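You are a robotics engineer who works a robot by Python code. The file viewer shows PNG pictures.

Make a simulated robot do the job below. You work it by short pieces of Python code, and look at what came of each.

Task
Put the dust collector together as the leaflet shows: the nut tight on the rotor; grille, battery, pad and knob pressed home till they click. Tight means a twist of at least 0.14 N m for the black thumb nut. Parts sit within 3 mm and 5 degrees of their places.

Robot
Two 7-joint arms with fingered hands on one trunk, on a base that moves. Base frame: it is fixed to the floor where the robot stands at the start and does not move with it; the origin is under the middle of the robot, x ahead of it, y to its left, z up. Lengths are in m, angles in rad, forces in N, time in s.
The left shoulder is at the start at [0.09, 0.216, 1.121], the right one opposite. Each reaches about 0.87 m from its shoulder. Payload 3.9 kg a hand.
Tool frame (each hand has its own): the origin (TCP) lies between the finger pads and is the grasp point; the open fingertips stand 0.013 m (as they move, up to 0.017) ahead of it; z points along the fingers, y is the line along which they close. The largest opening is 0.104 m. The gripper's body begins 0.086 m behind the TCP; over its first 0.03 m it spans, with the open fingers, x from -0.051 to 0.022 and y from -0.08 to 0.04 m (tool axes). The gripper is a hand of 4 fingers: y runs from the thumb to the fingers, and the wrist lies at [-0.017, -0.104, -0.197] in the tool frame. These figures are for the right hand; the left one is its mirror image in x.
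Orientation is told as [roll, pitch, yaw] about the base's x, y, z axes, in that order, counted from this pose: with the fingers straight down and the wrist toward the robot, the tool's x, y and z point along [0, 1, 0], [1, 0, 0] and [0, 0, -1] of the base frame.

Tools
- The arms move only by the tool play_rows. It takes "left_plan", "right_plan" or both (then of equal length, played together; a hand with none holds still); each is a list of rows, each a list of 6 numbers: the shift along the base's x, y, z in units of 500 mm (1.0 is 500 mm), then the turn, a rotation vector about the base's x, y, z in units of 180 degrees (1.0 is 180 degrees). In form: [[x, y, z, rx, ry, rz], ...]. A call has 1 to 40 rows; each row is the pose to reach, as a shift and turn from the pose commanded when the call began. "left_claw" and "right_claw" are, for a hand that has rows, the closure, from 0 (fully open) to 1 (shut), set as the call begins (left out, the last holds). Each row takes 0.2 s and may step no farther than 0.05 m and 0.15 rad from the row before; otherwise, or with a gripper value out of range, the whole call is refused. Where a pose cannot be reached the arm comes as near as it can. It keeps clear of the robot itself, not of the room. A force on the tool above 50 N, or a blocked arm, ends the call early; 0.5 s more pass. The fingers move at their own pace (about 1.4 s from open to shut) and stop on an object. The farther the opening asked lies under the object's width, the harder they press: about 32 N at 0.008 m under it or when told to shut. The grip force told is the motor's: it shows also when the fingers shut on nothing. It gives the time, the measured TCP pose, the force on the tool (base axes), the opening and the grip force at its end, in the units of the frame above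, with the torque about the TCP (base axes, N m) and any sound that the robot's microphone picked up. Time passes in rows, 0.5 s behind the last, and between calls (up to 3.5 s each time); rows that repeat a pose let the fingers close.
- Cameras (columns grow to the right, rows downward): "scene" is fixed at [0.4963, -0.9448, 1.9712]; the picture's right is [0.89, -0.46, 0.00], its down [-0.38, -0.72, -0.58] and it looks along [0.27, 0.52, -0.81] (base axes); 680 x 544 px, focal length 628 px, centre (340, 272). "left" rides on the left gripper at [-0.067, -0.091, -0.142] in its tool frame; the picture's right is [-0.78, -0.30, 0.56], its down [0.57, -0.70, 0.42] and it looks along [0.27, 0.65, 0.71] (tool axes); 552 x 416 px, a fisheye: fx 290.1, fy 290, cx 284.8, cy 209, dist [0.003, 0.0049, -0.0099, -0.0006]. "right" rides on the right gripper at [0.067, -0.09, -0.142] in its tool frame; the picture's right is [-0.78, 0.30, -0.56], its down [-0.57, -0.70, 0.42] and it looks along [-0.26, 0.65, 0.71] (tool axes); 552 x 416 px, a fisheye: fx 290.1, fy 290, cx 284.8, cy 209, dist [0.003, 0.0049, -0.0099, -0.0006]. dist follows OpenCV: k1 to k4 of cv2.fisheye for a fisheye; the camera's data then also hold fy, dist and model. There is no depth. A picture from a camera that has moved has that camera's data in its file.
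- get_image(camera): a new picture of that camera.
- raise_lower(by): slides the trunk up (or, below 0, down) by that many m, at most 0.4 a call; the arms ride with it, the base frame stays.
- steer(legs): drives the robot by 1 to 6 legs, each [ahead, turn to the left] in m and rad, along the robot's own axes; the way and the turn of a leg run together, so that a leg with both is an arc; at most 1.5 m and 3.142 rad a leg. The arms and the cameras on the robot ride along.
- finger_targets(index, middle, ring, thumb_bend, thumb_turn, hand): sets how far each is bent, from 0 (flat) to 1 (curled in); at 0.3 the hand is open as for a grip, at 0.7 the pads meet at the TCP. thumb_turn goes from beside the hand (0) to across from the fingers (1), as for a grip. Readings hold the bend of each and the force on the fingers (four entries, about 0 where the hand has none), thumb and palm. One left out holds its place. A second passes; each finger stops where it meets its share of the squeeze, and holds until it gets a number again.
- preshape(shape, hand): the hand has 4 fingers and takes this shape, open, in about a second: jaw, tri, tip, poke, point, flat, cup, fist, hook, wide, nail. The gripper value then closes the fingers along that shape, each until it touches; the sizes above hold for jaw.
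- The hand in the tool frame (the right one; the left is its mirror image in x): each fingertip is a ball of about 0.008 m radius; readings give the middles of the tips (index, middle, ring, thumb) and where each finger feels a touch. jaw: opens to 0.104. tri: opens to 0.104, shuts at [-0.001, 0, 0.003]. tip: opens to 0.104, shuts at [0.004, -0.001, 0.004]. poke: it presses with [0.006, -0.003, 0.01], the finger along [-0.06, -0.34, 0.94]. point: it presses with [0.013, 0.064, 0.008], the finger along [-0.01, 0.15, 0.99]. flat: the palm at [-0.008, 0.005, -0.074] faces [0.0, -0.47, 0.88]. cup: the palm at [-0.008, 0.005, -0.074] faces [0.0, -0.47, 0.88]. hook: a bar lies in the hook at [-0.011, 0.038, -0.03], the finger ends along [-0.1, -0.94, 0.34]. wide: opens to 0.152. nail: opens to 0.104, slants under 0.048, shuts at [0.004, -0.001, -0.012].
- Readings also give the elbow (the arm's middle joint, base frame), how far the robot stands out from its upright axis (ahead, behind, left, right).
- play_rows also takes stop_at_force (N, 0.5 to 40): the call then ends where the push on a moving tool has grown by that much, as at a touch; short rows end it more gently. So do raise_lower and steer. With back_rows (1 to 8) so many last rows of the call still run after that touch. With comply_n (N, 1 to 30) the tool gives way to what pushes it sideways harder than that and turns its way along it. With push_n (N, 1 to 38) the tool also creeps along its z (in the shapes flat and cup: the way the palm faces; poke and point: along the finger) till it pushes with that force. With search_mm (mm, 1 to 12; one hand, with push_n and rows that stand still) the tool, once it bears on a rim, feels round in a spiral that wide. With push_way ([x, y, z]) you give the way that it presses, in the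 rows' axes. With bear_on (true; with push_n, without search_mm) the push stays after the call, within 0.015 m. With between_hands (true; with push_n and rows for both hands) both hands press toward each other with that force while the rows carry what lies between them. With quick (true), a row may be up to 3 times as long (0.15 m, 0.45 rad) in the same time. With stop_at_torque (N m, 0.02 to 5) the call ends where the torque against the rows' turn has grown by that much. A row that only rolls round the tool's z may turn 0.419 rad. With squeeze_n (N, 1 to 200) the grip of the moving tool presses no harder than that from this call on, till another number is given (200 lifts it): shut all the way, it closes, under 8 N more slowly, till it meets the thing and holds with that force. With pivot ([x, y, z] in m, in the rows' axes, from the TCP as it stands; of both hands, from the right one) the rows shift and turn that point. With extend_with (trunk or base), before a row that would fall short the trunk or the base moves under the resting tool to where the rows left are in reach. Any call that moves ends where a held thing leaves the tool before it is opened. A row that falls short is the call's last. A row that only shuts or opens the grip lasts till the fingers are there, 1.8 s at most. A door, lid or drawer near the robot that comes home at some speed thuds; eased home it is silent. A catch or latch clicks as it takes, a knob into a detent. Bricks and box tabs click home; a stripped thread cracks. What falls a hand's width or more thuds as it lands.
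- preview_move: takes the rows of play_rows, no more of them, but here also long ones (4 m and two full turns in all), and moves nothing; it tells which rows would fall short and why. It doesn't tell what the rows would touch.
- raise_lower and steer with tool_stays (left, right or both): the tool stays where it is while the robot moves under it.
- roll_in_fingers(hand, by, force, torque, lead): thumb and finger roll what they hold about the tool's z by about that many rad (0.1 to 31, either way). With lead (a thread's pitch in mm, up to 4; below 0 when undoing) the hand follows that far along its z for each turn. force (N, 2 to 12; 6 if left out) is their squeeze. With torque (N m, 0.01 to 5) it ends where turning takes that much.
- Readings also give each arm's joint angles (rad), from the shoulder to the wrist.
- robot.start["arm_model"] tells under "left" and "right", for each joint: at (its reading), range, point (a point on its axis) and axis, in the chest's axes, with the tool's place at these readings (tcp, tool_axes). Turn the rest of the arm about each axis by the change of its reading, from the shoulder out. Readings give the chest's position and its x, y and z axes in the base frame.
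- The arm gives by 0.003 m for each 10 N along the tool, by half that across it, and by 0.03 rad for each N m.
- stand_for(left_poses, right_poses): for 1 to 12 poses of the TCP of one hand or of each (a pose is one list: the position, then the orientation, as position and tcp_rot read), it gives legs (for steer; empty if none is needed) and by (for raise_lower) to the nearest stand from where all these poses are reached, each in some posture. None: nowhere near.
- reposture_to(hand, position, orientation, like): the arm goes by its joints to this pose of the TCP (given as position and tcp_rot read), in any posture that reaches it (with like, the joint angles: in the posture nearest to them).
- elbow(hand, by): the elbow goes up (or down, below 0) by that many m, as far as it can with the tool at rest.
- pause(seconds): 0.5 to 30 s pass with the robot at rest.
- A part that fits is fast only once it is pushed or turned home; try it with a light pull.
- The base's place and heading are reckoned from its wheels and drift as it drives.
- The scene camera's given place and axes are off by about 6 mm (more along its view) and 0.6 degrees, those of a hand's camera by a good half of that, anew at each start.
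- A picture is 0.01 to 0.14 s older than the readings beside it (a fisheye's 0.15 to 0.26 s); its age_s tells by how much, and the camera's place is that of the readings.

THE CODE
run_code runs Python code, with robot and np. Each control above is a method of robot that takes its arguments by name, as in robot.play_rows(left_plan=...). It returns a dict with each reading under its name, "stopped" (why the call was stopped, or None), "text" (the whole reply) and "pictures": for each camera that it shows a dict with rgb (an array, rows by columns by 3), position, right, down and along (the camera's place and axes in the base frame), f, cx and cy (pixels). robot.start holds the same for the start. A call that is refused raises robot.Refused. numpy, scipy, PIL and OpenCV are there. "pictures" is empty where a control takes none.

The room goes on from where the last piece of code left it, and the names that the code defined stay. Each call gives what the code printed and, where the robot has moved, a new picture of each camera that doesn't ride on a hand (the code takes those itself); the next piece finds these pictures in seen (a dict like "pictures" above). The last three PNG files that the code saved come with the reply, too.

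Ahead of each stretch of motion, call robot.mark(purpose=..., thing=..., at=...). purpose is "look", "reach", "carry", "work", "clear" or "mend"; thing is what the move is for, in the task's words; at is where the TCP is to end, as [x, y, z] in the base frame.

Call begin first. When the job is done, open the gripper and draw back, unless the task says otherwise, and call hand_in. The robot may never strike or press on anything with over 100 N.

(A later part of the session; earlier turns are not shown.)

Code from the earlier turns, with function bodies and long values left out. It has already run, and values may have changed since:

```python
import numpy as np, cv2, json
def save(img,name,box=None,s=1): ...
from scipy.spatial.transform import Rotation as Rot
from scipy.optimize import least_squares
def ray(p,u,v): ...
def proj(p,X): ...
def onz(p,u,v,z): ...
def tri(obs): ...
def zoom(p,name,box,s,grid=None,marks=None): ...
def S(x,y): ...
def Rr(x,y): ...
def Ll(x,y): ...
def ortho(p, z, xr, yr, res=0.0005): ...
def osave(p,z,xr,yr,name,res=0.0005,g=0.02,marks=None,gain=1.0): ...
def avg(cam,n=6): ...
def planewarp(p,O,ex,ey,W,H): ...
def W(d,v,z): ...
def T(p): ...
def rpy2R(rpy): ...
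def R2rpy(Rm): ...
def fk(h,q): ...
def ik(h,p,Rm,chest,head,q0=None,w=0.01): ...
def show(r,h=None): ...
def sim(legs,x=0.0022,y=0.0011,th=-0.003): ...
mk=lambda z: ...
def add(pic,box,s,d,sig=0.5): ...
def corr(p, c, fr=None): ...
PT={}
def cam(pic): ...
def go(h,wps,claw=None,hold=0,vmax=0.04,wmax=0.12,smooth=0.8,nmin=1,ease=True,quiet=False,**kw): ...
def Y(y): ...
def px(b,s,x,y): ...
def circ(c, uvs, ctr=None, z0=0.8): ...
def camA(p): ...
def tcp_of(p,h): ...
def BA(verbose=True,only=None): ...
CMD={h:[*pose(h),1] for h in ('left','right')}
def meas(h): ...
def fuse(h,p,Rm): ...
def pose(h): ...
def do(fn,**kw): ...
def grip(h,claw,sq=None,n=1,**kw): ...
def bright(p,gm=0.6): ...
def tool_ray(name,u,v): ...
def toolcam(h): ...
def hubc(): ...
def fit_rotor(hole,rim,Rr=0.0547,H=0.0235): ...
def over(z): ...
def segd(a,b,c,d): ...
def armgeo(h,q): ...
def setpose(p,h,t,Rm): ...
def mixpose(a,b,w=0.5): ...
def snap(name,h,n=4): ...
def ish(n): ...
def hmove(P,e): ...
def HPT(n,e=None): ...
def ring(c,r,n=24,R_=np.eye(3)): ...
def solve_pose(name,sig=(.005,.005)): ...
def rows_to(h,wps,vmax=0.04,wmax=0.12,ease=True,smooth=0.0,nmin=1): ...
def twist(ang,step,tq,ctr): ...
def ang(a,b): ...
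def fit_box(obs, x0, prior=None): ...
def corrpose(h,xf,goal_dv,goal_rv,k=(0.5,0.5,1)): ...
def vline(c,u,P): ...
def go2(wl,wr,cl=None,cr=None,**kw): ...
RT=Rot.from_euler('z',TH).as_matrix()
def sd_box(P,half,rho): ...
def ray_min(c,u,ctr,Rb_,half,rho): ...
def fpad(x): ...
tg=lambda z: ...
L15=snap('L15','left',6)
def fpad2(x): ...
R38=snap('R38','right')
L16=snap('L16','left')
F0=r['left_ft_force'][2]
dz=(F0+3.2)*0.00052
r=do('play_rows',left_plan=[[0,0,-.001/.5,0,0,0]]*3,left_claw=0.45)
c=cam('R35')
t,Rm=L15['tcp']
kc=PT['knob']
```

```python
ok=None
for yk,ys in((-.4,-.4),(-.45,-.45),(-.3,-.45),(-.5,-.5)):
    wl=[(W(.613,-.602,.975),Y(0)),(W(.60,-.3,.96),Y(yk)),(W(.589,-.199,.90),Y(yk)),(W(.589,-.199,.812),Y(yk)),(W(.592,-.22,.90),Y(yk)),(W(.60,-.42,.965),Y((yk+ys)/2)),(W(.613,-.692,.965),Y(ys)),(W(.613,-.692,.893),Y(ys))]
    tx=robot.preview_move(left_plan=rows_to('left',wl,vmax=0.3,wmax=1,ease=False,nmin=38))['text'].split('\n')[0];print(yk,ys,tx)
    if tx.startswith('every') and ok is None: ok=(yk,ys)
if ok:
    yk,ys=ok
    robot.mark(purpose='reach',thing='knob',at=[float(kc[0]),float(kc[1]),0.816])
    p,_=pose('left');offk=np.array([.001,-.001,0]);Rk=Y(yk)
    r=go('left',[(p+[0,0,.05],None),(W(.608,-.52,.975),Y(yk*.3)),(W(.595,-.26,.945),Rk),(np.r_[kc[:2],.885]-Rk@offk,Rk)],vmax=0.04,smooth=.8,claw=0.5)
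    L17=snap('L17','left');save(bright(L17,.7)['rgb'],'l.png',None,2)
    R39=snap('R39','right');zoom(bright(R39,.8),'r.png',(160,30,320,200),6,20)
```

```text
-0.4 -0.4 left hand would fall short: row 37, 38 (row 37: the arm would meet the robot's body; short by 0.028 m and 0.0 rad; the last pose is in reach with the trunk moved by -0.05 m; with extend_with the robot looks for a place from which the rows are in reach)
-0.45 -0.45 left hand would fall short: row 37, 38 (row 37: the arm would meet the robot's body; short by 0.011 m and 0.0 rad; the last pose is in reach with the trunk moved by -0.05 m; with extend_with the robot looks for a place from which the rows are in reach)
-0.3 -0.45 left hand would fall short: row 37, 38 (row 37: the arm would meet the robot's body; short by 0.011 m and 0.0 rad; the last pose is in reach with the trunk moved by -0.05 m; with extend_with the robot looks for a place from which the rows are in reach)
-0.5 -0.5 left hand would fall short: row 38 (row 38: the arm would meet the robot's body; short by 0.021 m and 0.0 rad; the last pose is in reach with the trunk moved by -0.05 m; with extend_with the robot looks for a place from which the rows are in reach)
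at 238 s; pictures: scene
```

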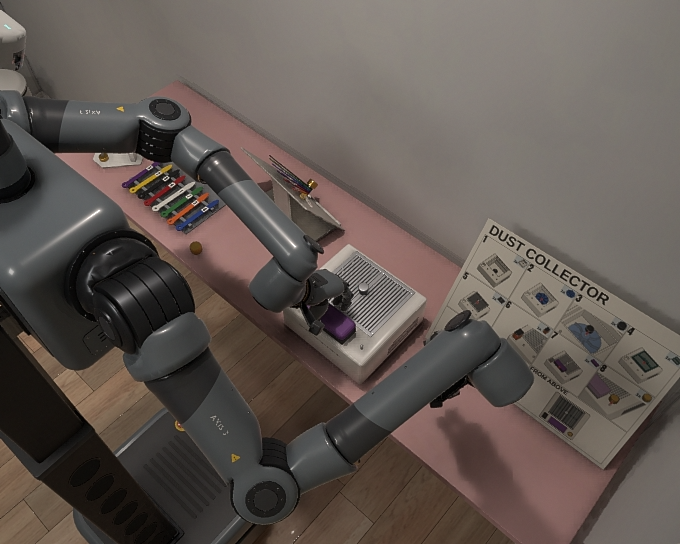

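```python
ok=None
for dz in (-.075,-.10):
  D=np.array([0,0,-dz])
  for yk,ys in((-.4,-.4),(-.3,-.4),(-.5,-.45),(0,-.4)):
    wl=[(W(.613,-.602,.975),Y(0)),(W(.60,-.3,.975),Y(yk)),(W(.589,-.199,.89)+D,Y(yk)),(W(.589,-.199,.812)+D,Y(yk)),(W(.592,-.22,.89)+D,Y(yk)),(W(.605,-.42,.96)+D,Y((yk+ys)/2)),(W(.613,-.692,.96)+D,Y(ys)),(W(.613,-.692,.893)+D,Y(ys))]
    tx=robot.preview_move(left_plan=rows_to('left',wl,vmax=0.3,wmax=1,ease=False,nmin=38))['text'].split('\n')[0];print(dz,yk,ys,tx)
    if tx.startswith('every') and ok is None: ok=(dz,yk,ys)
print(ok)
```

```text
-0.075 -0.4 -0.4 every row is in reach
-0.075 -0.3 -0.4 every row is in reach
-0.075 -0.5 -0.45 every row is in reach
-0.075 0 -0.4 every row is in reach
-0.1 -0.4 -0.4 every row is in reach
-0.1 -0.3 -0.4 every row is in reach
-0.1 -0.5 -0.45 every row is in reach
-0.1 0 -0.4 every row is in reach
(-0.075, -0.4, -0.4)
at 238 s; pictures: scene
```

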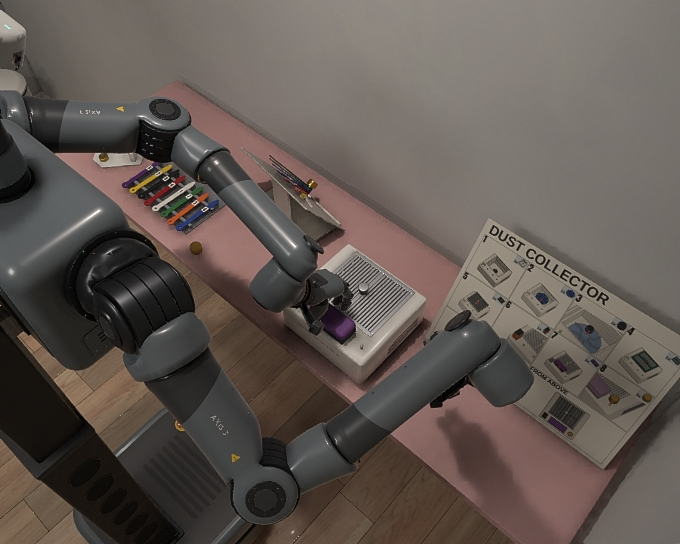

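```python
yk,ys=-.35,-.35
robot.mark(purpose='reach',thing='knob',at=[float(kc[0]),float(kc[1]),0.816])
p,_=pose('left');offk=np.array([.001,-.001,0]);Rk=Y(yk)
r=go('left',[(p+[0,0,.045],None),(W(.608,-.52,.972),Y(yk*.3)),(np.r_[kc[:2],.965]-Rk@offk,Rk)],vmax=0.04,smooth=.8,claw=0.52)
R39=snap('R39','right');zoom(bright(R39,.8),'r.png',(160,30,320,200),6,20)
r=do('raise_lower',by=-0.085);show(r)
L17=snap('L17','left');save(bright(L17,.7)['rgb'],'l.png',None,2)
uv=proj(cam('L17'),kc)[0];b=(int(uv[0])-45,int(uv[1])-45,int(uv[0])+45,int(uv[1])+45);print(b,uv)
zoom(bright(L17,.7),'a.png',b,10,10,[uv])
```

```text
t 241.2 stopped: None
left pos [0.6198, 0.0162, 0.9643] T [ 0.5873 -0.1988  0.9643] rot [-0.004, -0.003, -0.003] F [0.2, 0.1, -0.4] M [-0.02, 0.0, 0.01] gap 0.049 grip 0.0
   q [1.401, 1.538, -1.88, 2.452, -2.63, 0.728, -1.785] ff [0.1, 0.1, 0.1, 0.1, 0.1, 0.0] tips [[-0.0105, 0.033, 0.0033], [0.0113, 0.0326, 0.0037], [0.0301, -0.0068, -0.0543], [-0.0001, -0.0327, 0.0033]]
  * left joints allow a turn about the tool's z of [0.524, -5.76]
t 242.8 stopped: None
left pos [0.6203, 0.0161, 0.8813] T [ 0.5877 -0.1991  0.8813] rot [-0.002, -0.003, -0.003] F [0.2, 0.5, 0.2] M [-0.03, 0.02, 0.01] gap 0.049 grip 0.1
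   q [1.405, 1.534, -1.885, 2.45, -2.635, 0.728, -1.78] ff [0.1, 0.1, 0.1, 0.1, 0.0, 0.0] tips [[-0.0105, 0.033, 0.0033], [0.0113, 0.0326, 0.0037], [0.0301, -0.0068, -0.0543], [-0.0001, -0.0327, 0.0033]]
right pos [0.88, -0.5943, 0.9125] T [ 0.6207 -0.8616  0.9125] rot [-0.001, -0.007, 1.351] F [0.5, -0.6, 0.4] M [-0.02, 0.01, 0.0] gap 0.052 grip 0.0
   q [-0.178, 0.724, 0.583, 1.836, 1.405, -1.73, -1.091] ff [0.1, 0.1, 0.0, 0.0, 0.0, 0.0] tips [[0.0106, 0.0346, 0.004], [-0.0116, 0.0334, 0.0042], [-0.0307, -0.0068, -0.0543], [-0.0005, -0.034, 0.0024]]
(282, 239, 372, 329) [327.4806 284.4175]
at 243 s; pictures: scene, r.png, l.png, a.png
```

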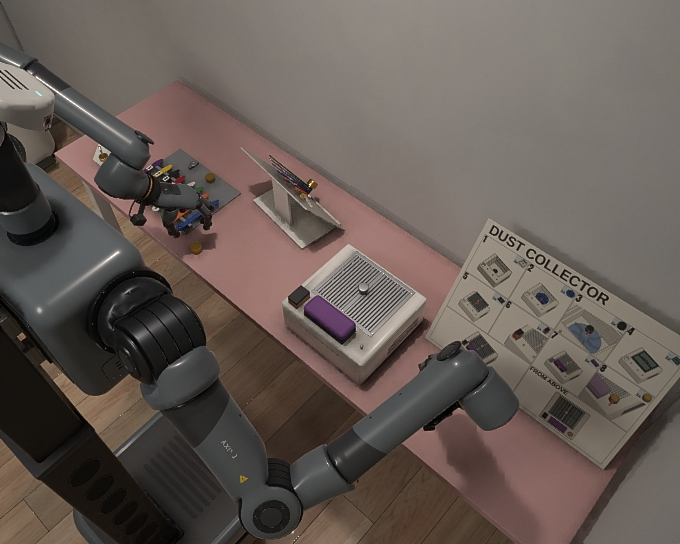

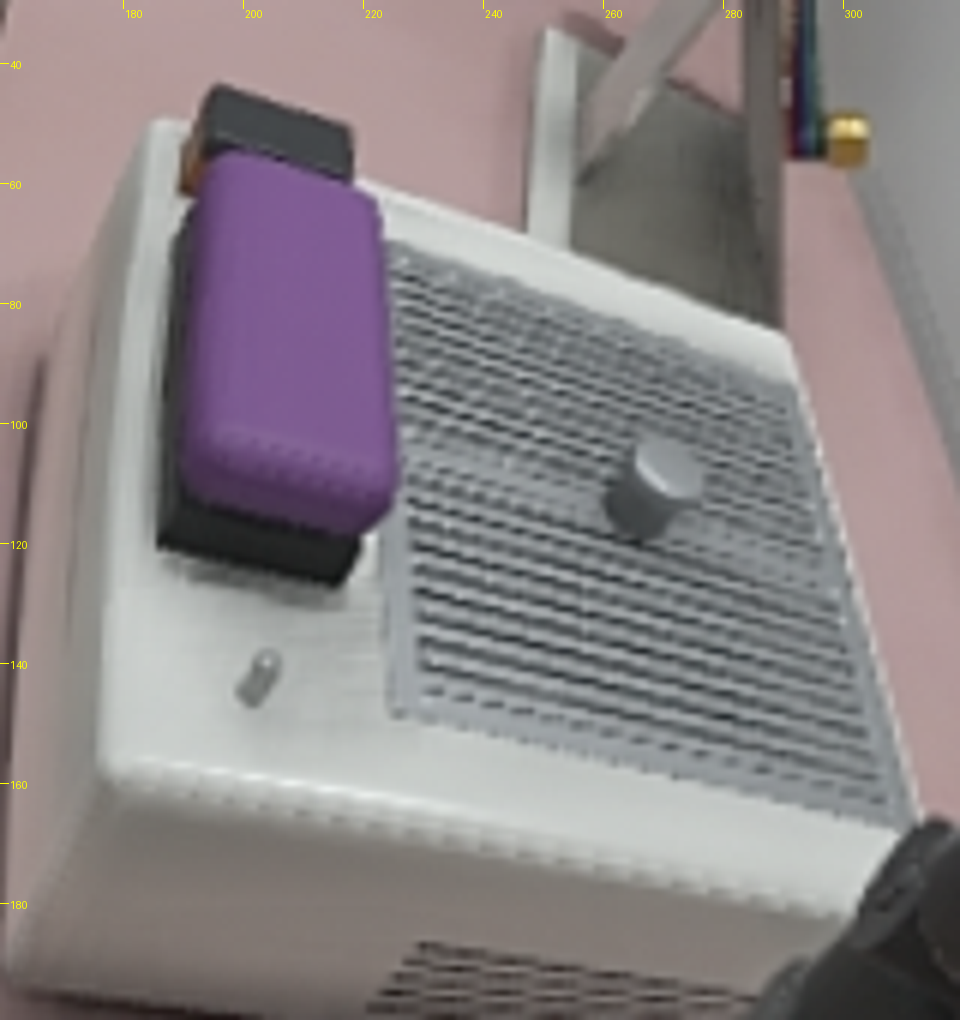

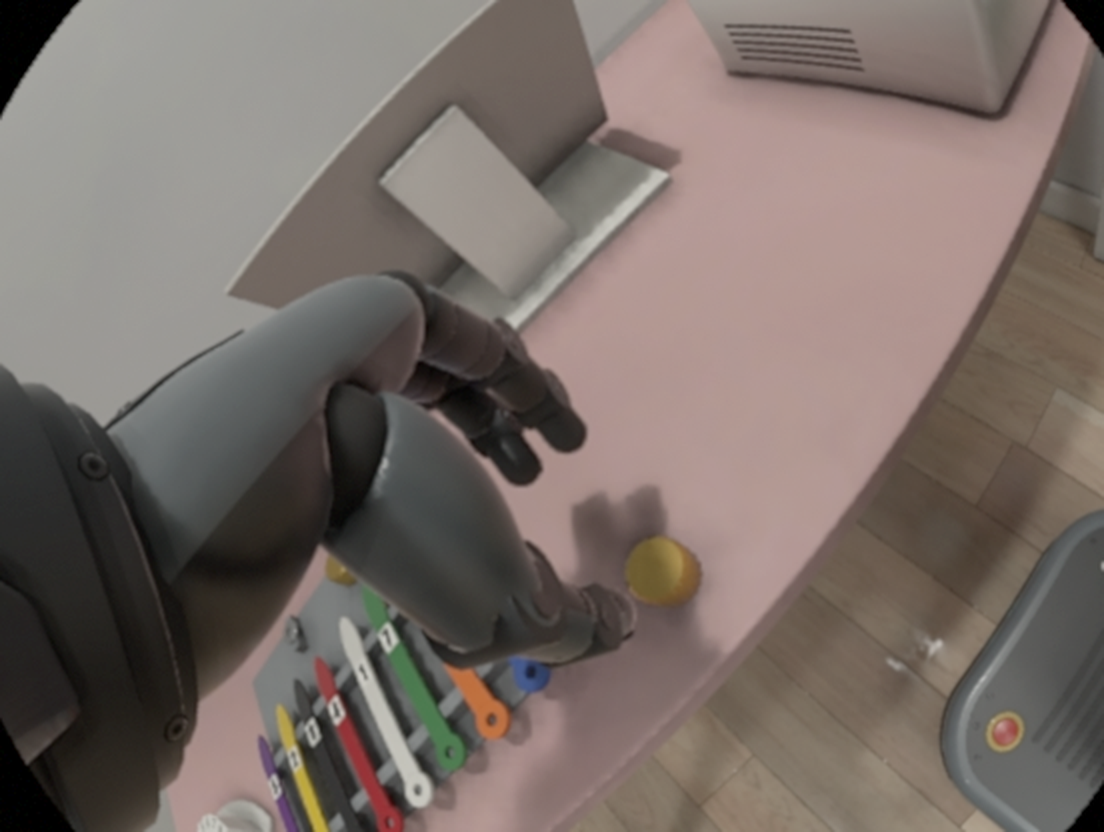

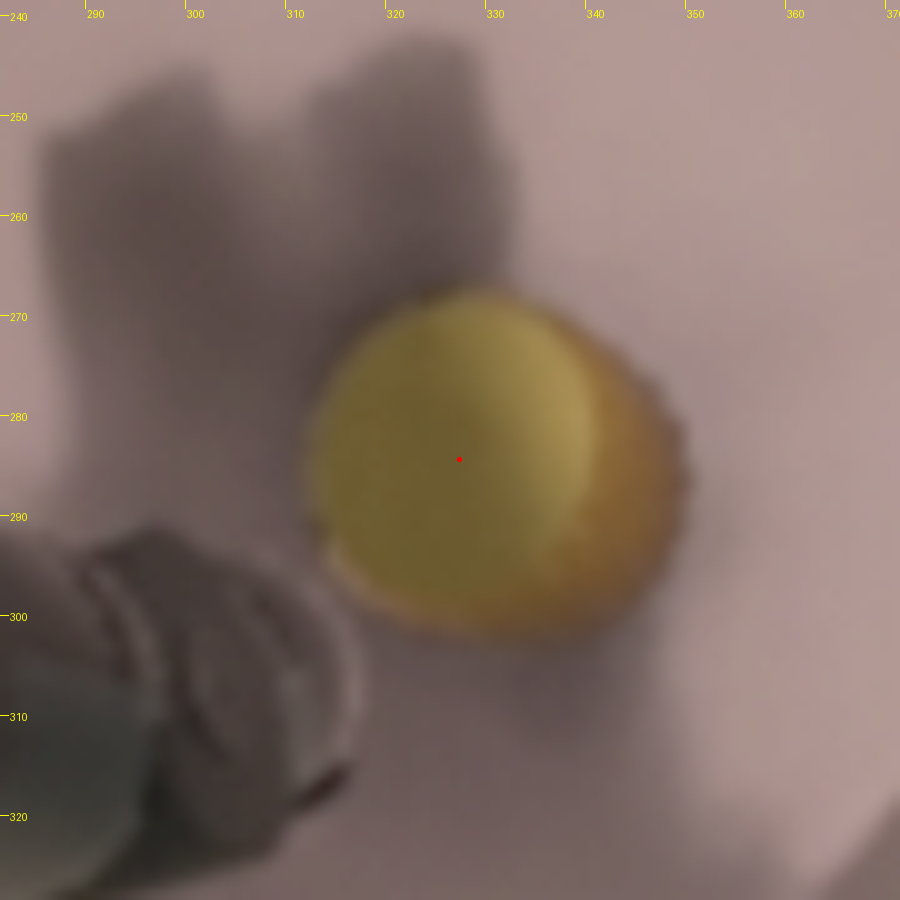

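```python
c=cam('L17')
topk=[px(b,10,*q) for q in [(305,470),(350,350),(475,288),(570,345),(594,430),(440,602),(335,570)]]
botk=[px(b,10,*q) for q in [(693,480),(665,565),(600,628),(530,648)]]
def f(x):
    return np.r_[[np.linalg.norm(onz(c,*u,x[2])[:2]-x[:2])-x[3] for u in topk],[np.linalg.norm(onz(c,*u,.8)[:2]-x[:2])-x[3]-.0005 for u in botk]]/.0004
s=least_squares(f,[*kc[:2],.818,.013],x_scale=.001);print(s.x,T(np.r_[s.x[:2],0]),np.round(s.fun,1));kfit=s.x
tg=lambda z:np.r_[kfit[:2],z]-Rk@offk
r=go('left',[(tg(.84),Rk)],claw=0.57,vmax=0.025,quiet=True)
r=go('left',[(tg(.8165),Rk)],vmax=0.005,ease=False,stop_at_force=2.5)
```

```text
[0.6207 0.0178 0.8187 0.0129] [ 0.5886 -0.1976  0.    ] [-0.4 -0.6  0.4 -0.1 -0.2 -0.4  1.4  0.7 -0.2 -0.4 -0.1]
t 245.4 stopped: None
left pos [0.622, 0.0173, 0.8157] T [ 0.5897 -0.1985  0.8157] rot [0.002, 0.003, 0.006] F [0.2, 0.1, 0.1] M [-0.03, 0.01, -0.03] gap 0.0438 grip 0.0
   q [1.215, 1.368, -1.855, 2.323, -2.85, 0.756, -1.644] ff [0.0, 0.0, 0.0, 0.0, 0.0, 0.0] tips [[-0.0103, 0.0299, 0.0039], [0.0107, 0.0298, 0.0031], [0.0301, -0.0068, -0.0543], [0.0001, -0.0303, 0.0038]]
  * left joints allow a turn about the tool's z of [1.396, -6.283]
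at 245 s; pictures: scene
```

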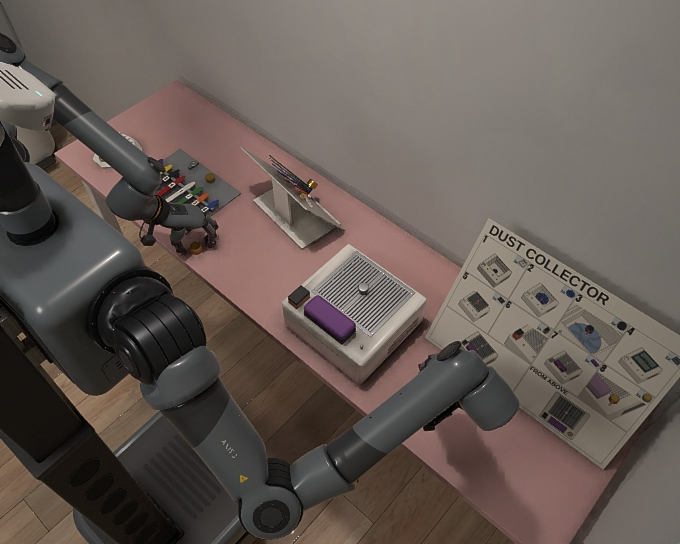

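```python
r=do('play_rows',left_plan=[[0,0,.0005/.5,0,0,0]]*7,left_claw=1.0,squeeze_n=18);show(r,'left')
assert r['left_gripper_force']>6 and 0.014<r['left_finger_gap']<0.030
L18=snap('L18','left')
tt=np.array(r['left_fingertips'])[[0,1,3],:2]
s=least_squares(lambda q:np.linalg.norm(tt-q[:2],axis=1)-q[2],[0,0,.017]);print(s.x);offk=np.r_[s.x[:2],0]
robot.mark(purpose='carry',thing='knob',at=[float(a) for a in np.r_[HPT('stud3')[:2],.906]])
p,Rm=pose('left');s3=HPT('stud3');Rs=Y(-.35)
tg=lambda z:np.r_[s3[:2],z]-Rs@offk
wps=[(p+[0,0,.05],None),(W(.597,-.30,.945),Rs),(W(.606,-.48,.965),Rs),(tg(.963),Rs),(tg(.932),Rs)]
pv=robot.preview_move(left_plan=rows_to('left',wps,0.04,0.12,smooth=.7))['text'];print(pv)
if pv.startswith('every'):
    r=go('left',wps,vmax=0.04,smooth=.7)
    L19=snap('L19','left');zoom(bright(L19,.6),'l.png',(225,205,365,345),7,10,proj(cam('L19'),s3))
    R40=snap('R40','right');save(bright(R40,.8)['rgb'],'a.png',None,2)
    uv=proj(cam('R40'),s3)[0];br=(int(uv[0])-50,max(int(uv[1])-70,0),int(uv[0])+60,int(uv[1])+40);print(br)
    zoom(bright(R40,.7),'r.png',br,9,10,[uv])
```

```text
t 247.8 stopped: None
left pos [0.623, 0.0176, 0.817] T [ 0.5908 -0.1986  0.817 ] rot [0.001, -0.002, 0.0] F [0.6, 0.2, 0.7] M [-0.02, -0.02, 0.01] gap 0.0155 grip 12.0
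   q [1.215, 1.374, -1.855, 2.325, -2.855, 0.747, -1.644] ff [8.0, 6.3, 0.1, 0.0, 13.1, 0.0] tips [[-0.008, 0.0153, 0.0054], [0.0109, 0.0131, 0.0042], [0.03, -0.0065, -0.0624], [0.0006, -0.0229, 0.003]]
  * left_mean force [0.22, 0.02, 0.45]
  * left_touch [[-0.0051, 0.0104, 0.0048], [0.0091, 0.0073, 0.0037], None, [-0.0004, -0.0159, 0.0027]]
  * right_mean force [0.08, -0.05, -0.21]
  * left joints allow a turn about the tool's z of [1.396, -6.283]
[-0.0006 -0.0031  0.0198]
every row is in reach
left fingertips at the last pose, as now bent (base frame): [[0.83, -0.442, 0.927], [0.828, -0.423, 0.928], [0.808, -0.404, 0.994], [0.793, -0.433, 0.929]]
t 251.8 stopped: None
left pos [0.815, -0.4337, 0.9315] T [ 0.6151 -0.6884  0.9315] rot [0.001, 0.0, 0.0] F [0.2, 0.4, -0.4] M [0.0, -0.01, -0.02] gap 0.0161 grip 12.9
   q [1.686, -0.18, -1.463, 1.127, -2.168, 1.21, -1.71] ff [8.5, 6.0, 0.0, 0.1, 13.1, 0.0] tips [[-0.0085, 0.0146, 0.0038], [0.0109, 0.0131, 0.0042], [0.0298, -0.0036, -0.0641], [0.0, -0.0226, 0.0027]]
  * left_touch [[-0.0045, 0.0109, 0.0038], [0.0094, 0.008, 0.0041], None, [-0.0001, -0.016, 0.0031]]
  * left joints allow a turn about the tool's z of [0.873, 0.0]
(189, 16, 299, 126)
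at 252 s; pictures: scene, l.png, a.png, r.png
```

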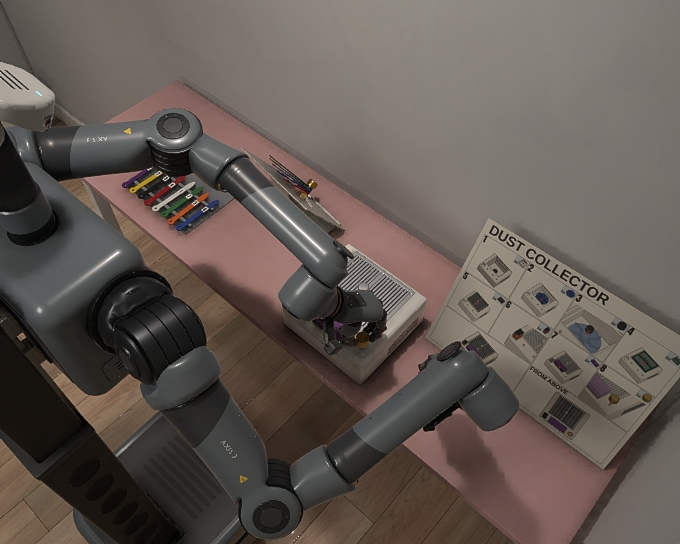

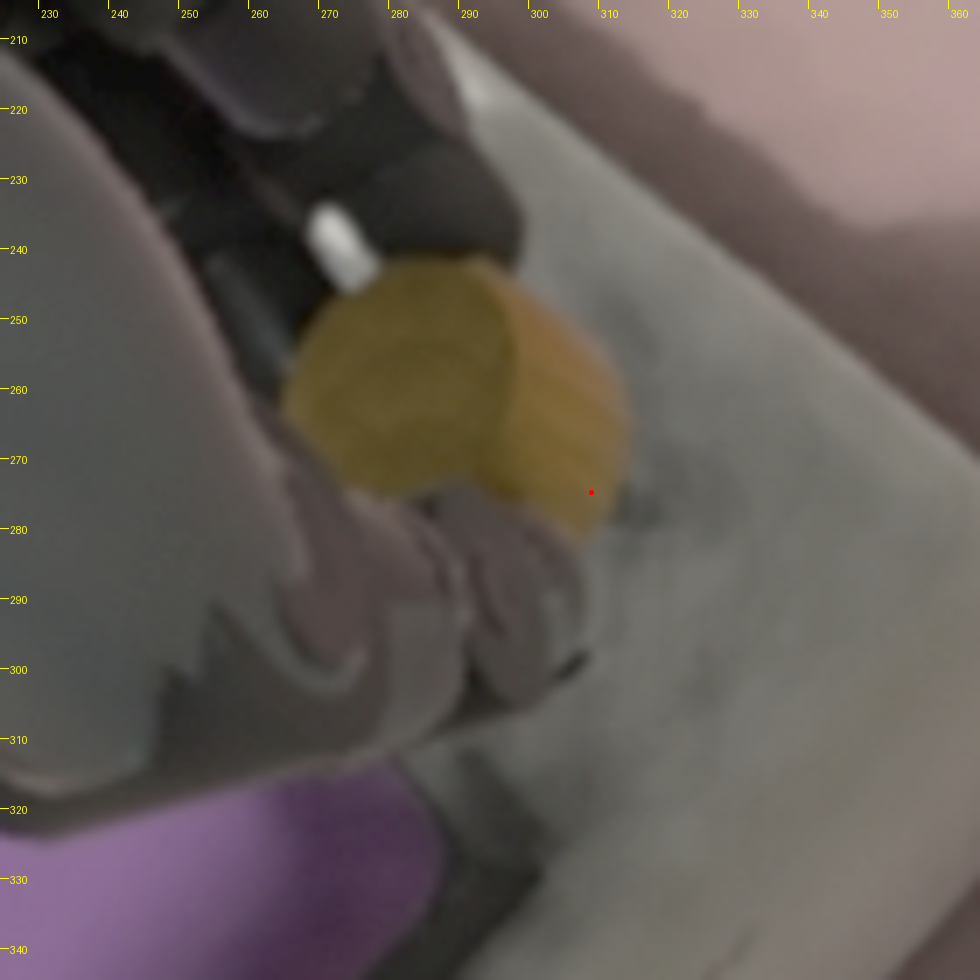

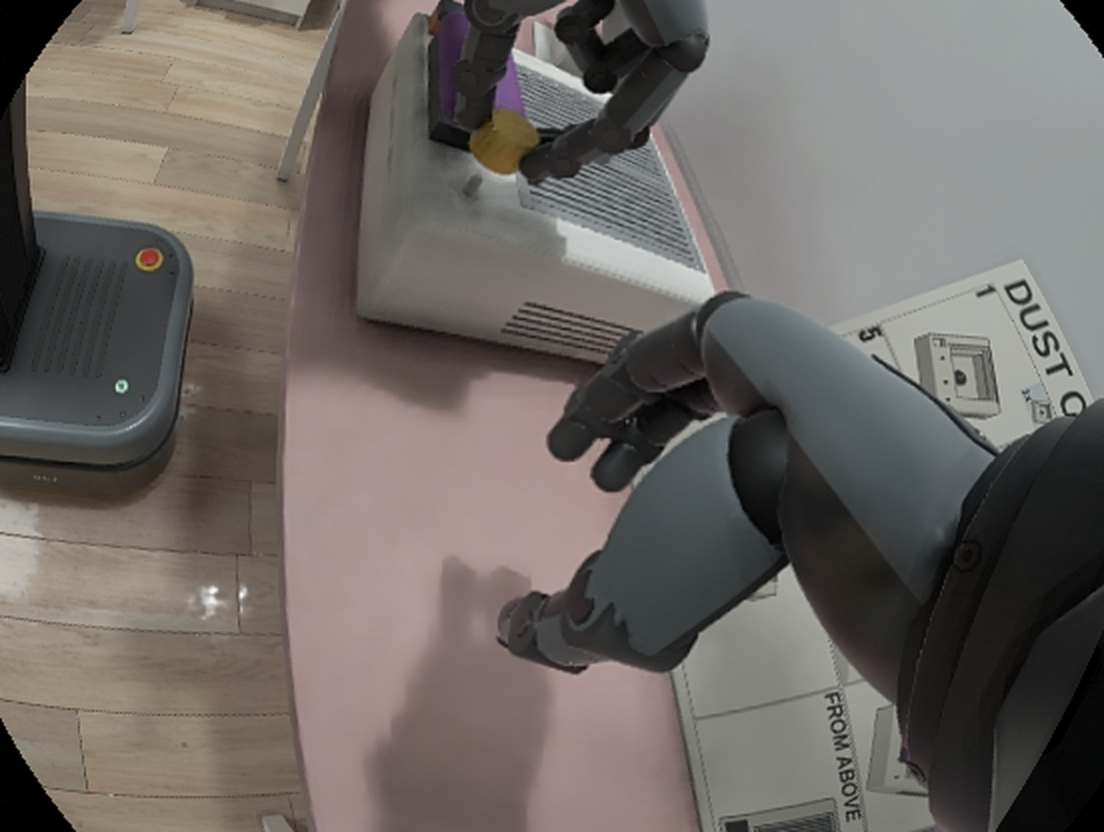

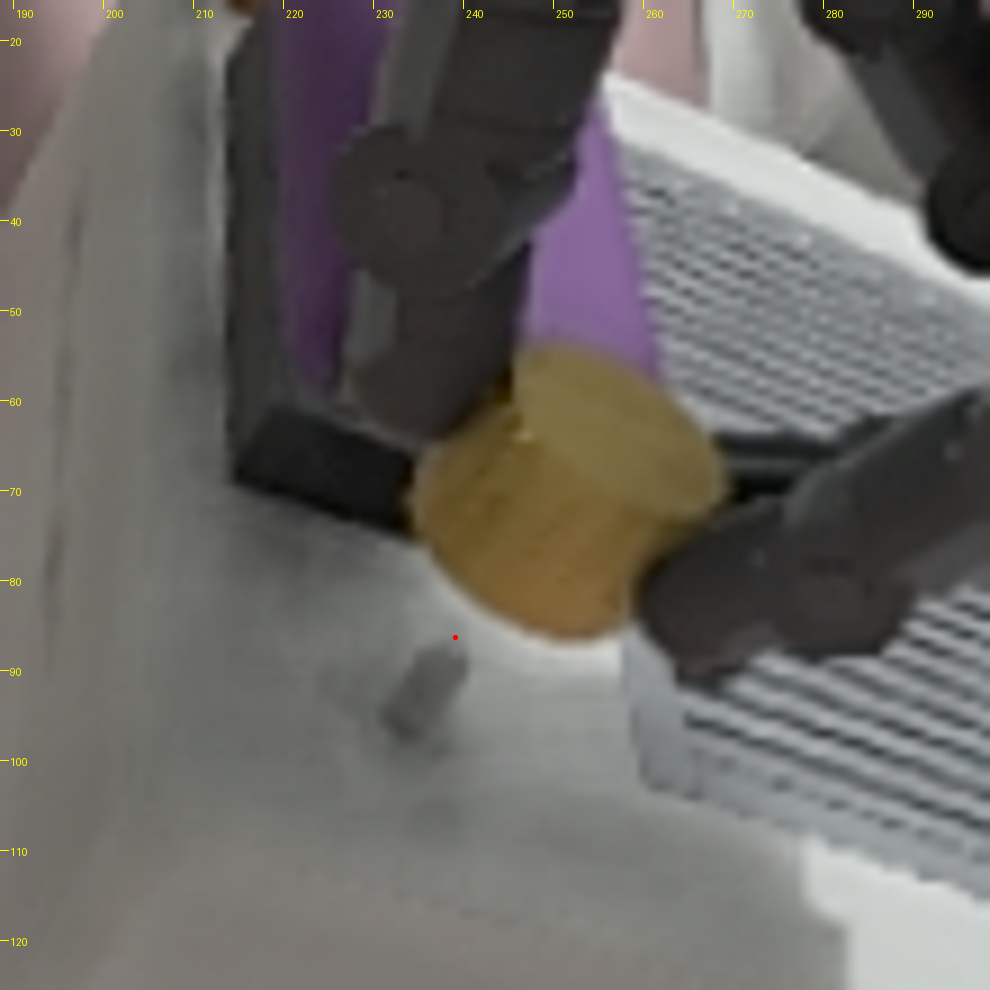

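```python
L19=snap('L19','left',6);R40=snap('R40','right',8)
zoom(bright(L19,.7),'l.png',(140,0,480,416),2.6,20,proj(cam('L19'),[HPT(k) for k in('stud3','reb_fr','reb_nr')]+[PT[k] for k in('leafBL','frameBL','leafTL')]))
zoom(bright(R40,.7),'r.png',(200,40,380,200),6,20,proj(cam('R40'),[HPT(k) for k in('stud3','reb_fr','reb_nr','v1','v2','v3','v4')]))
```

```text
at 252 s; pictures: l.png, r.png
```

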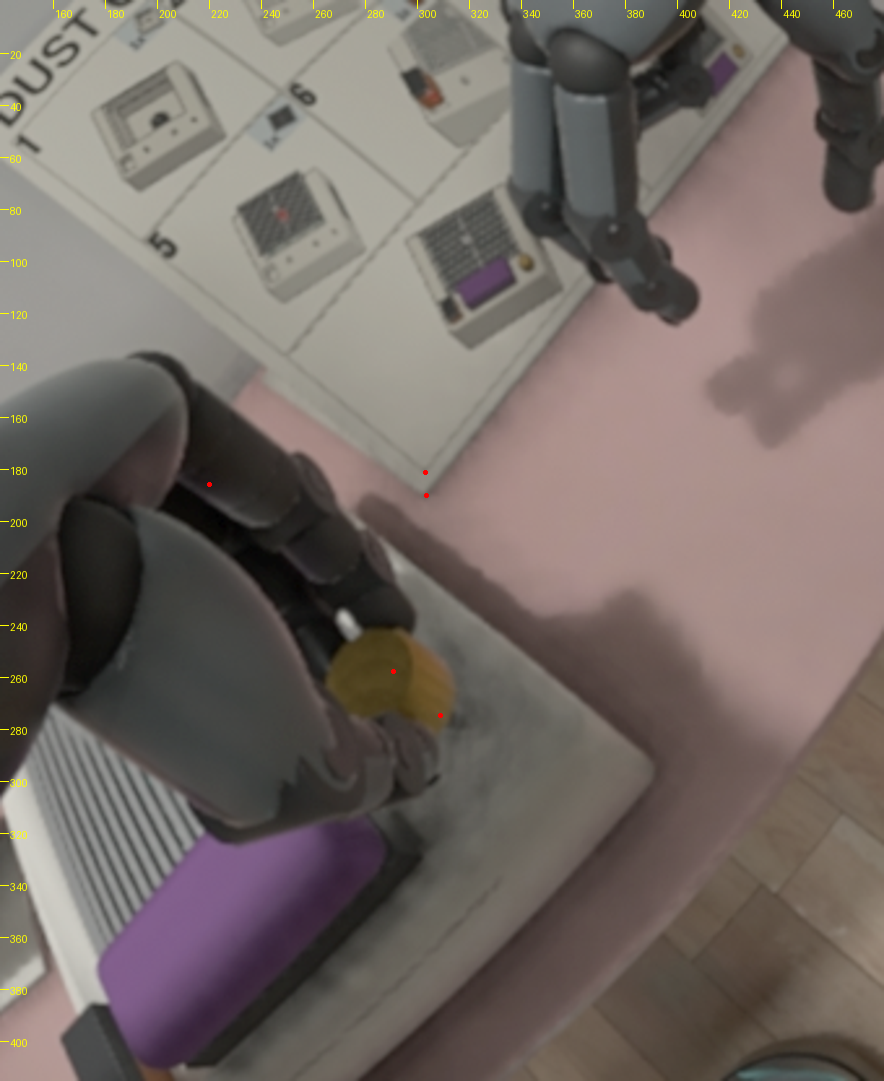

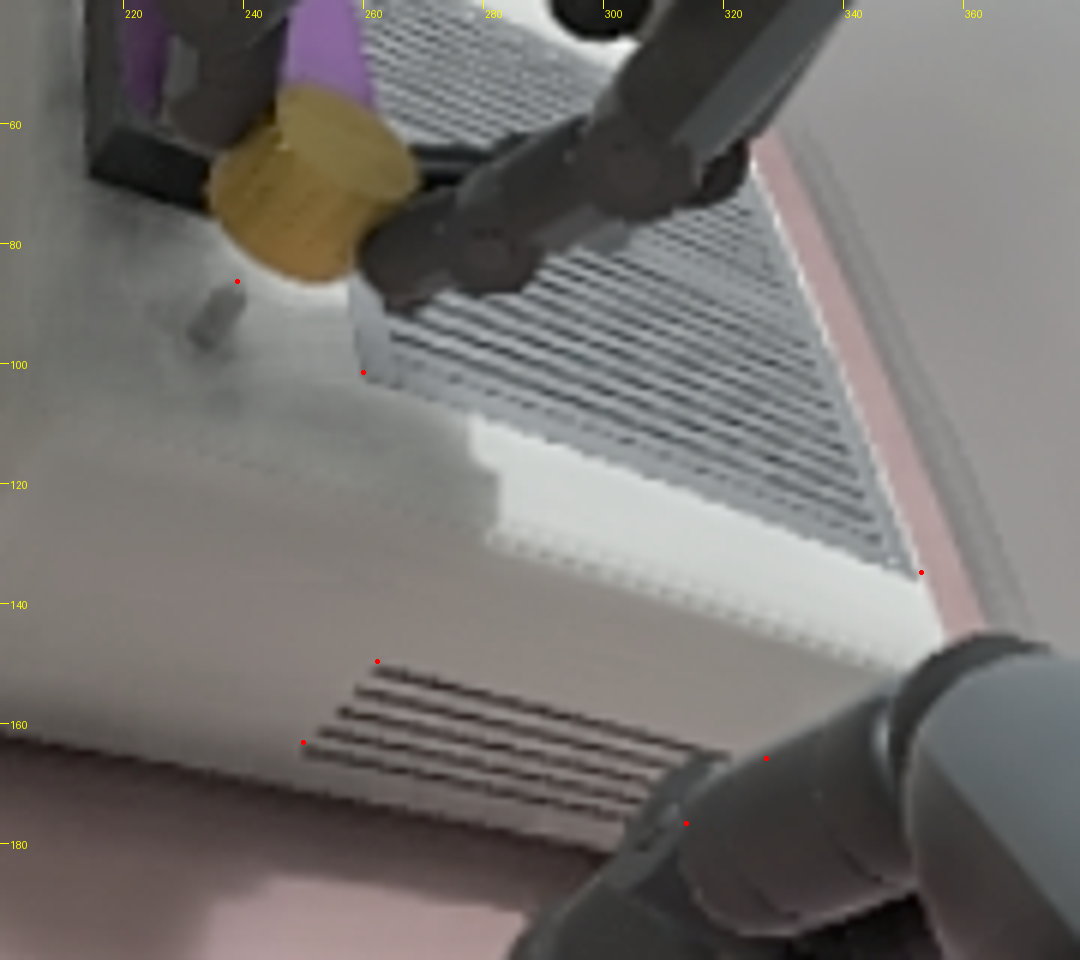

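```python
add('R40',(200,40),6,dict(stud3=(235,291),reb_nr=(362,380),reb_fr=(919,580),v1=(373,668),v3=(301,749)),0.5)
add('R40',(0,0),2,dict(leafTL=(1022,260)),0.8)
add('L19',(140,0),2.6,dict(frameBL=(428,470),leafBL=(428,493)),0.7)
xr,cr,res=solve_pose('R40',(.001,.002));print(xr,res)
xl,cl,res=solve_pose('L19',(.0007,.0015));print(xl,res)
def sd_cyl(P,r,h):
    q=np.stack([np.hypot(P[:,0],P[:,1])-r,np.abs(P[:,2]-h/2)-h/2],1);return np.linalg.norm(np.maximum(q,0),axis=1)+np.minimum(q.max(1),0)
bl=(225,205);br=(189,16)
sil=[(cl,px(bl,7,*q)) for q in[(281,405),(310,325),(385,265),(440,254),(540,297),(600,345),(634,430),(612,505)]]+[(cr,px(br,9,*q)) for q in[(408,495),(435,565),(500,618),(575,644),(620,628),(728,480),(690,410),(620,358),(555,342),(450,425)]]
rim=[(cl,px(bl,7,*q)) for q in[(517,360),(490,283),(495,440)]]+[(cr,px(br,9,*q)) for q in[(512,380),(550,450),(640,512)]]
def fk_(x):
    Rb_=RT@Rot.from_rotvec([x[3],x[4],0]).as_matrix();o0=RT@x[:3];r=[]
    for c,u in sil:
        o,d=ray(c,*u);ts=(o0-o)@d+np.linspace(-.04,.04,801);r.append(sd_cyl((o+ts[:,None]*d-o0)@Rb_,x[5],x[6]).min())
    for c,u in rim:
        o,d=ray(c,*u);n=Rb_[:,2];ct=o0+n*x[6];P=o+d*((ct-o)@n)/(d@n);r.append((np.linalg.norm(P-ct)-x[5]+.0004)*.5)
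    return np.r_[np.array(r)/.0004,x[3]/.05,x[4]/.05,(x[5]-.0133)/.0005,(x[6]-.0187)/.001]
s=least_squares(fk_,[.613,-.688,.915,0,0,.0133,.0187],x_scale=.001);C=np.linalg.inv(s.jac.T@s.jac);print(s.x,np.sqrt(np.diag(C)),np.round(s.fun,1));xk=s.x
print(T(HPT('stud3')))
```

```text
[-0.0004  0.0005  0.0012  0.0009 -0.0008  0.0005] [ 0.1 -0.2 -0.2  0.  -0.1 -0.2  0.3  0.2 -0.  -0.   0.3 -0.2]
[-0.0003  0.0008 -0.0001  0.0005  0.0003  0.0006] [-0.5  0.3  0.1  0.4]
[ 0.613  -0.6866  0.9149  0.0117  0.0468  0.0134  0.0185] [0.0003 0.0003 0.0004 0.0112 0.012  0.0001 0.0003] [-0.3  0.2 -0.5 -0.5  1.3 -0.1 -0.1 -0.6  0.1  0.3 -0.   0.1 -0.2 -0.1
  0.5  0.4 -0.7  1.  -0.6 -0.4 -0.9 -0.5  0.2  0.6  0.2  0.9  0.3 -0.2]
[ 0.6126 -0.6878  0.9005]
at 252 s; pictures: none, as the robot has not moved
```

```python
xf=np.r_[xk[:5],0]
p2,R2_=corrpose('left',xf,T(HPT('stud3')),[0,0,0],k=(.5,.65,0));print(p2-pose('left')[0])
wps=[(np.r_[p2[:2],.924],R2_),(np.r_[p2[:2],.902],R2_)]
print(robot.preview_move(left_plan=rows_to('left',wps+[(np.r_[p2[:2],.893],R2_)],0.003,0.12,False,0))['text'])
r=go('left',wps,vmax=0.003,wmax=0.012,ease=False,smooth=0,stop_at_force=3)
R41=snap('R41','right');zoom(bright(R41,.7),'r.png',br+(299,126),9,10)
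```

```text
[-0.0005 -0.0013  0.0001]
every row is in reach
left fingertips at the last pose, as now bent (base frame): [[0.83, -0.443, 0.889], [0.828, -0.424, 0.889], [0.808, -0.406, 0.957], [0.793, -0.435, 0.889]]
t 254.6 stopped: stopped in row 11 (left hand): the force on the tool changed by as much as was asked; the commanded pose now lies on the row's line, as far along as the tool got
left pos [0.8156, -0.4342, 0.906] T [ 0.6155 -0.6891  0.906 ] rot [0.004, -0.029, -0.001] F [-0.2, 0.1, -1.5] M [0.02, -0.03, -0.04] gap 0.0154 grip 15.0
   q [1.593, -0.209, -1.463, 1.119, -2.299, 1.216, -1.693] ff [9.4, 6.8, 0.1, 0.1, 15.5, 0.0] tips [[-0.0084, 0.0139, 0.0037], [0.0112, 0.0115, 0.0041], [0.0298, -0.0036, -0.0641], [0.0, -0.0226, 0.0027]]
  * left_touch [[-0.0056, 0.0103, 0.0043], [0.0088, 0.0084, 0.0038], None, [0.0001, -0.0159, 0.003]]
  * left joints allow a turn about the tool's z of [0.873, 0.0]
  * heard snap
  * stopped in row 11 (left hand) the force on the tool changed by as much as was asked; the commanded pose now lies on the row's line, as far along as the tool got
at 255 s; pictures: scene, r.png
```

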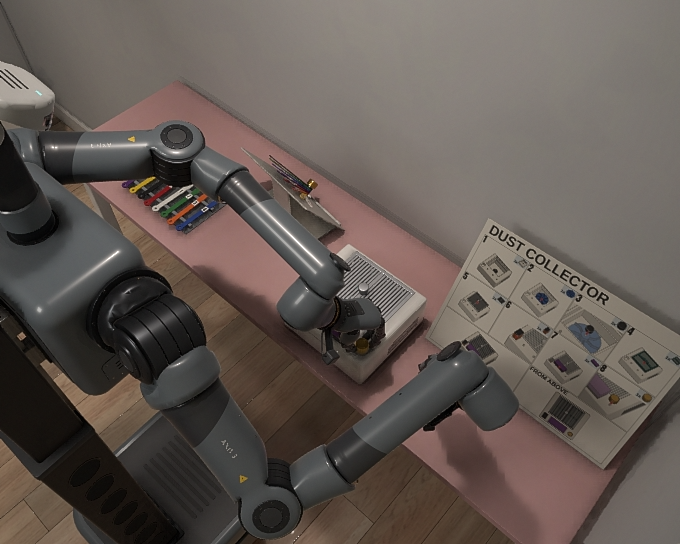

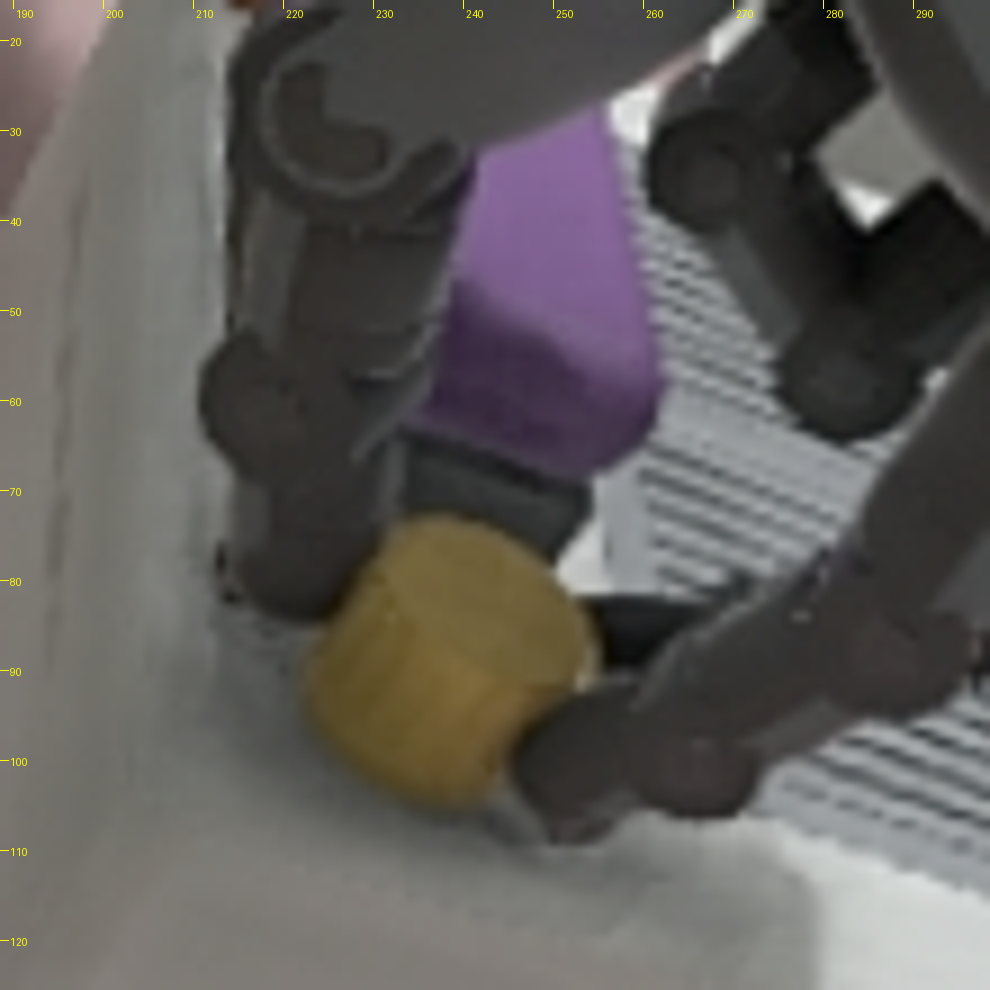

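```python
robot.mark(purpose='work',thing='knob',at=[0.8156,-0.434,0.906])
r=do('play_rows',left_plan=[[0.]*6]*4,push_n=10,push_way=[0,0,-1]);show(r,'left')
F0=r['left_ft_force'][2];dz=(F0+2.8)*0.00052
r=do('play_rows',left_plan=[[0,0,dz*.6/.5,0,0,0],[0,0,dz/.5,0,0,0],[0,0,dz/.5,0,0,0],[0,0,dz/.5,0,0,0]]);show(r,'left')
```

```text
t 255.7 stopped: None
left pos [0.8141, -0.4354, 0.9054] T [ 0.6137 -0.6897  0.9054] rot [0.0, -0.031, 0.0] F [-1.8, 0.9, 10.0] M [-0.01, 0.06, 0.03] gap 0.0162 grip 17.6
   q [1.56, -0.216, -1.45, 1.112, -2.334, 1.222, -1.703] ff [11.5, 9.1, 0.0, 0.0, 19.7, 0.0] tips [[-0.0084, 0.0139, 0.0037], [0.0112, 0.0115, 0.0041], [0.0298, -0.0036, -0.0641], [0.0016, -0.0222, 0.0024]]
  * left_mean force [-1.15, 0.4, 7.02]
  * left_touch [[-0.0062, 0.0098, 0.0043], [0.0093, 0.008, 0.0042], None, [0.0009, -0.0155, 0.0032]]
  * right_mean force [0.02, -0.25, -0.09]
  * left joints allow a turn about the tool's z of [0.873, 0.0]
t 256.6 stopped: None
left pos [0.8135, -0.4346, 0.9052] T [ 0.6134 -0.6888  0.9052] rot [0.003, -0.028, -0.002] F [-0.9, 0.2, -1.5] M [0.01, -0.01, 0.02] gap 0.016 grip 12.5
   q [1.566, -0.213, -1.449, 1.117, -2.328, 1.227, -1.703] ff [8.9, 5.6, 0.0, 0.0, 14.0, 0.0] tips [[-0.0084, 0.0139, 0.0037], [0.0114, 0.0133, 0.0036], [0.0298, -0.0036, -0.0641], [0.0016, -0.0222, 0.0024]]
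  * left_mean force [-1.07, 0.22, -0.56]
  * left_touch [[-0.005, 0.0099, 0.0046], [0.009, 0.0083, 0.0041], None, [0.0014, -0.016, 0.0036]]
  * right_mean force [-0.42, 0.16, 0.14]
  * left joints allow a turn about the tool's z of [0.873, 0.0]
at 257 s; pictures: scene
```

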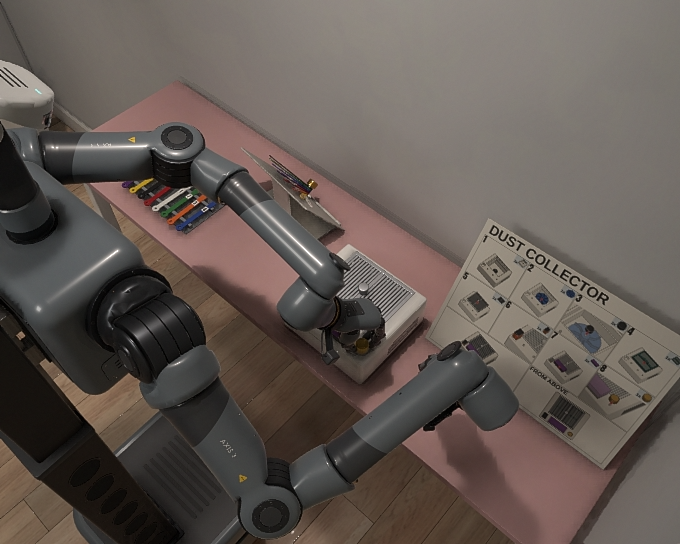

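```python
r=do('play_rows',left_plan=[[0,0,.0013/.5,0,0,0]]*3);show(r,'left')
```

```text
t 257.4 stopped: None
left pos [0.8135, -0.4345, 0.9057] T [ 0.6134 -0.6887  0.9057] rot [0.003, -0.028, -0.002] F [-1.4, -0.4, -4.8] M [-0.03, 0.02, -0.03] gap 0.0156 grip 17.8
   q [1.567, -0.209, -1.449, 1.121, -2.327, 1.227, -1.703] ff [10.0, 6.4, 0.0, 0.0, 16.8, 0.0] tips [[-0.0084, 0.0139, 0.0037], [0.011, 0.0115, 0.0043], [0.0298, -0.0036, -0.0641], [0.0, -0.0218, 0.0027]]
  * left_mean force [-2.14, -0.32, -4.08]
  * left_touch [[-0.0047, 0.0101, 0.0039], [0.0091, 0.0082, 0.0039], None, [-0.0005, -0.0161, 0.0031]]
  * right_mean force [-0.16, -0.06, 0.08]
  * left joints allow a turn about the tool's z of [0.873, 0.0]
at 257 s; pictures: scene
```

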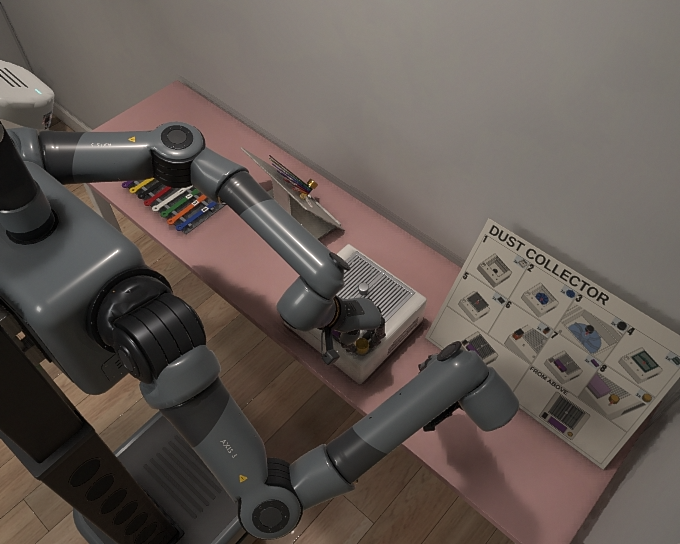

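```python
robot.mark(purpose='clear',thing='knob',at=[float(a) for a in W(.62,-.36,1.03)])
r=do('play_rows',left_plan=[[0,0,-.0015/.5,0,0,0]]*3,left_claw=0.64);show(r,'left')
CMD['left']=[*meas('left'),1]
assert max(r['left_finger forces'])<1.0
p,_=pose('left')
r=go('left',[(p+[0,0,.06],None),(W(.615,-.60,1.01),Y(-.35)),(W(.62,-.38,1.03),Y(-.35))],vmax=0.04,smooth=.7)
L20=snap('L20','left',6);R42=snap('R42','right',6);sc4=avg('scene',6)
zoom(bright(L20,.85),'l.png',(290,0,552,260),4,None)
zoom(bright(R42,.85),'r.png',(170,0,380,200),5,None)
zoom(sc4,'a.png',(270,230,440,400),6,None)
```

```text
t 258.5 stopped: None
left pos [0.8146, -0.4337, 0.9066] T [ 0.6147 -0.6883  0.9066] rot [0.003, -0.028, 0.0] F [-0.2, 0.0, 0.4] M [0.01, -0.02, 0.04] gap 0.0343 grip 0.0
   q [1.567, -0.211, -1.449, 1.121, -2.327, 1.227, -1.702] ff [0.0, 0.0, 0.0, 0.0, 0.1, 0.0] tips [[-0.0094, 0.0257, 0.0044], [0.0105, 0.0251, 0.0037], [0.0304, -0.0072, -0.0595], [-0.0001, -0.0299, 0.0031]]
  * left_mean force [-0.29, 0.37, -0.24]
  * right_mean force [-0.1, 0.17, 0.07]
  * left joints allow a turn about the tool's z of [0.873, 0.0]
t 261.4 stopped: None
left pos [0.7143, -0.144, 1.0287] T [ 0.6206 -0.3818  1.0287] rot [-0.001, -0.004, -0.003] F [0.3, 0.5, 0.1] M [-0.01, -0.03, -0.01] gap 0.0374 grip 0.1
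   q [1.632, 0.998, -1.412, 2.258, -2.054, 1.206, -1.765] ff [0.0, 0.0, 0.1, 0.0, 0.0, 0.0] tips [[-0.0095, 0.0271, 0.0053], [0.0107, 0.026, 0.004], [0.0298, -0.0071, -0.0538], [0.0005, -0.0276, 0.0029]]
  * left joints allow a turn about the tool's z of [0.698, -5.411]
at 261 s; pictures: scene, l.png, r.png, a.png
```

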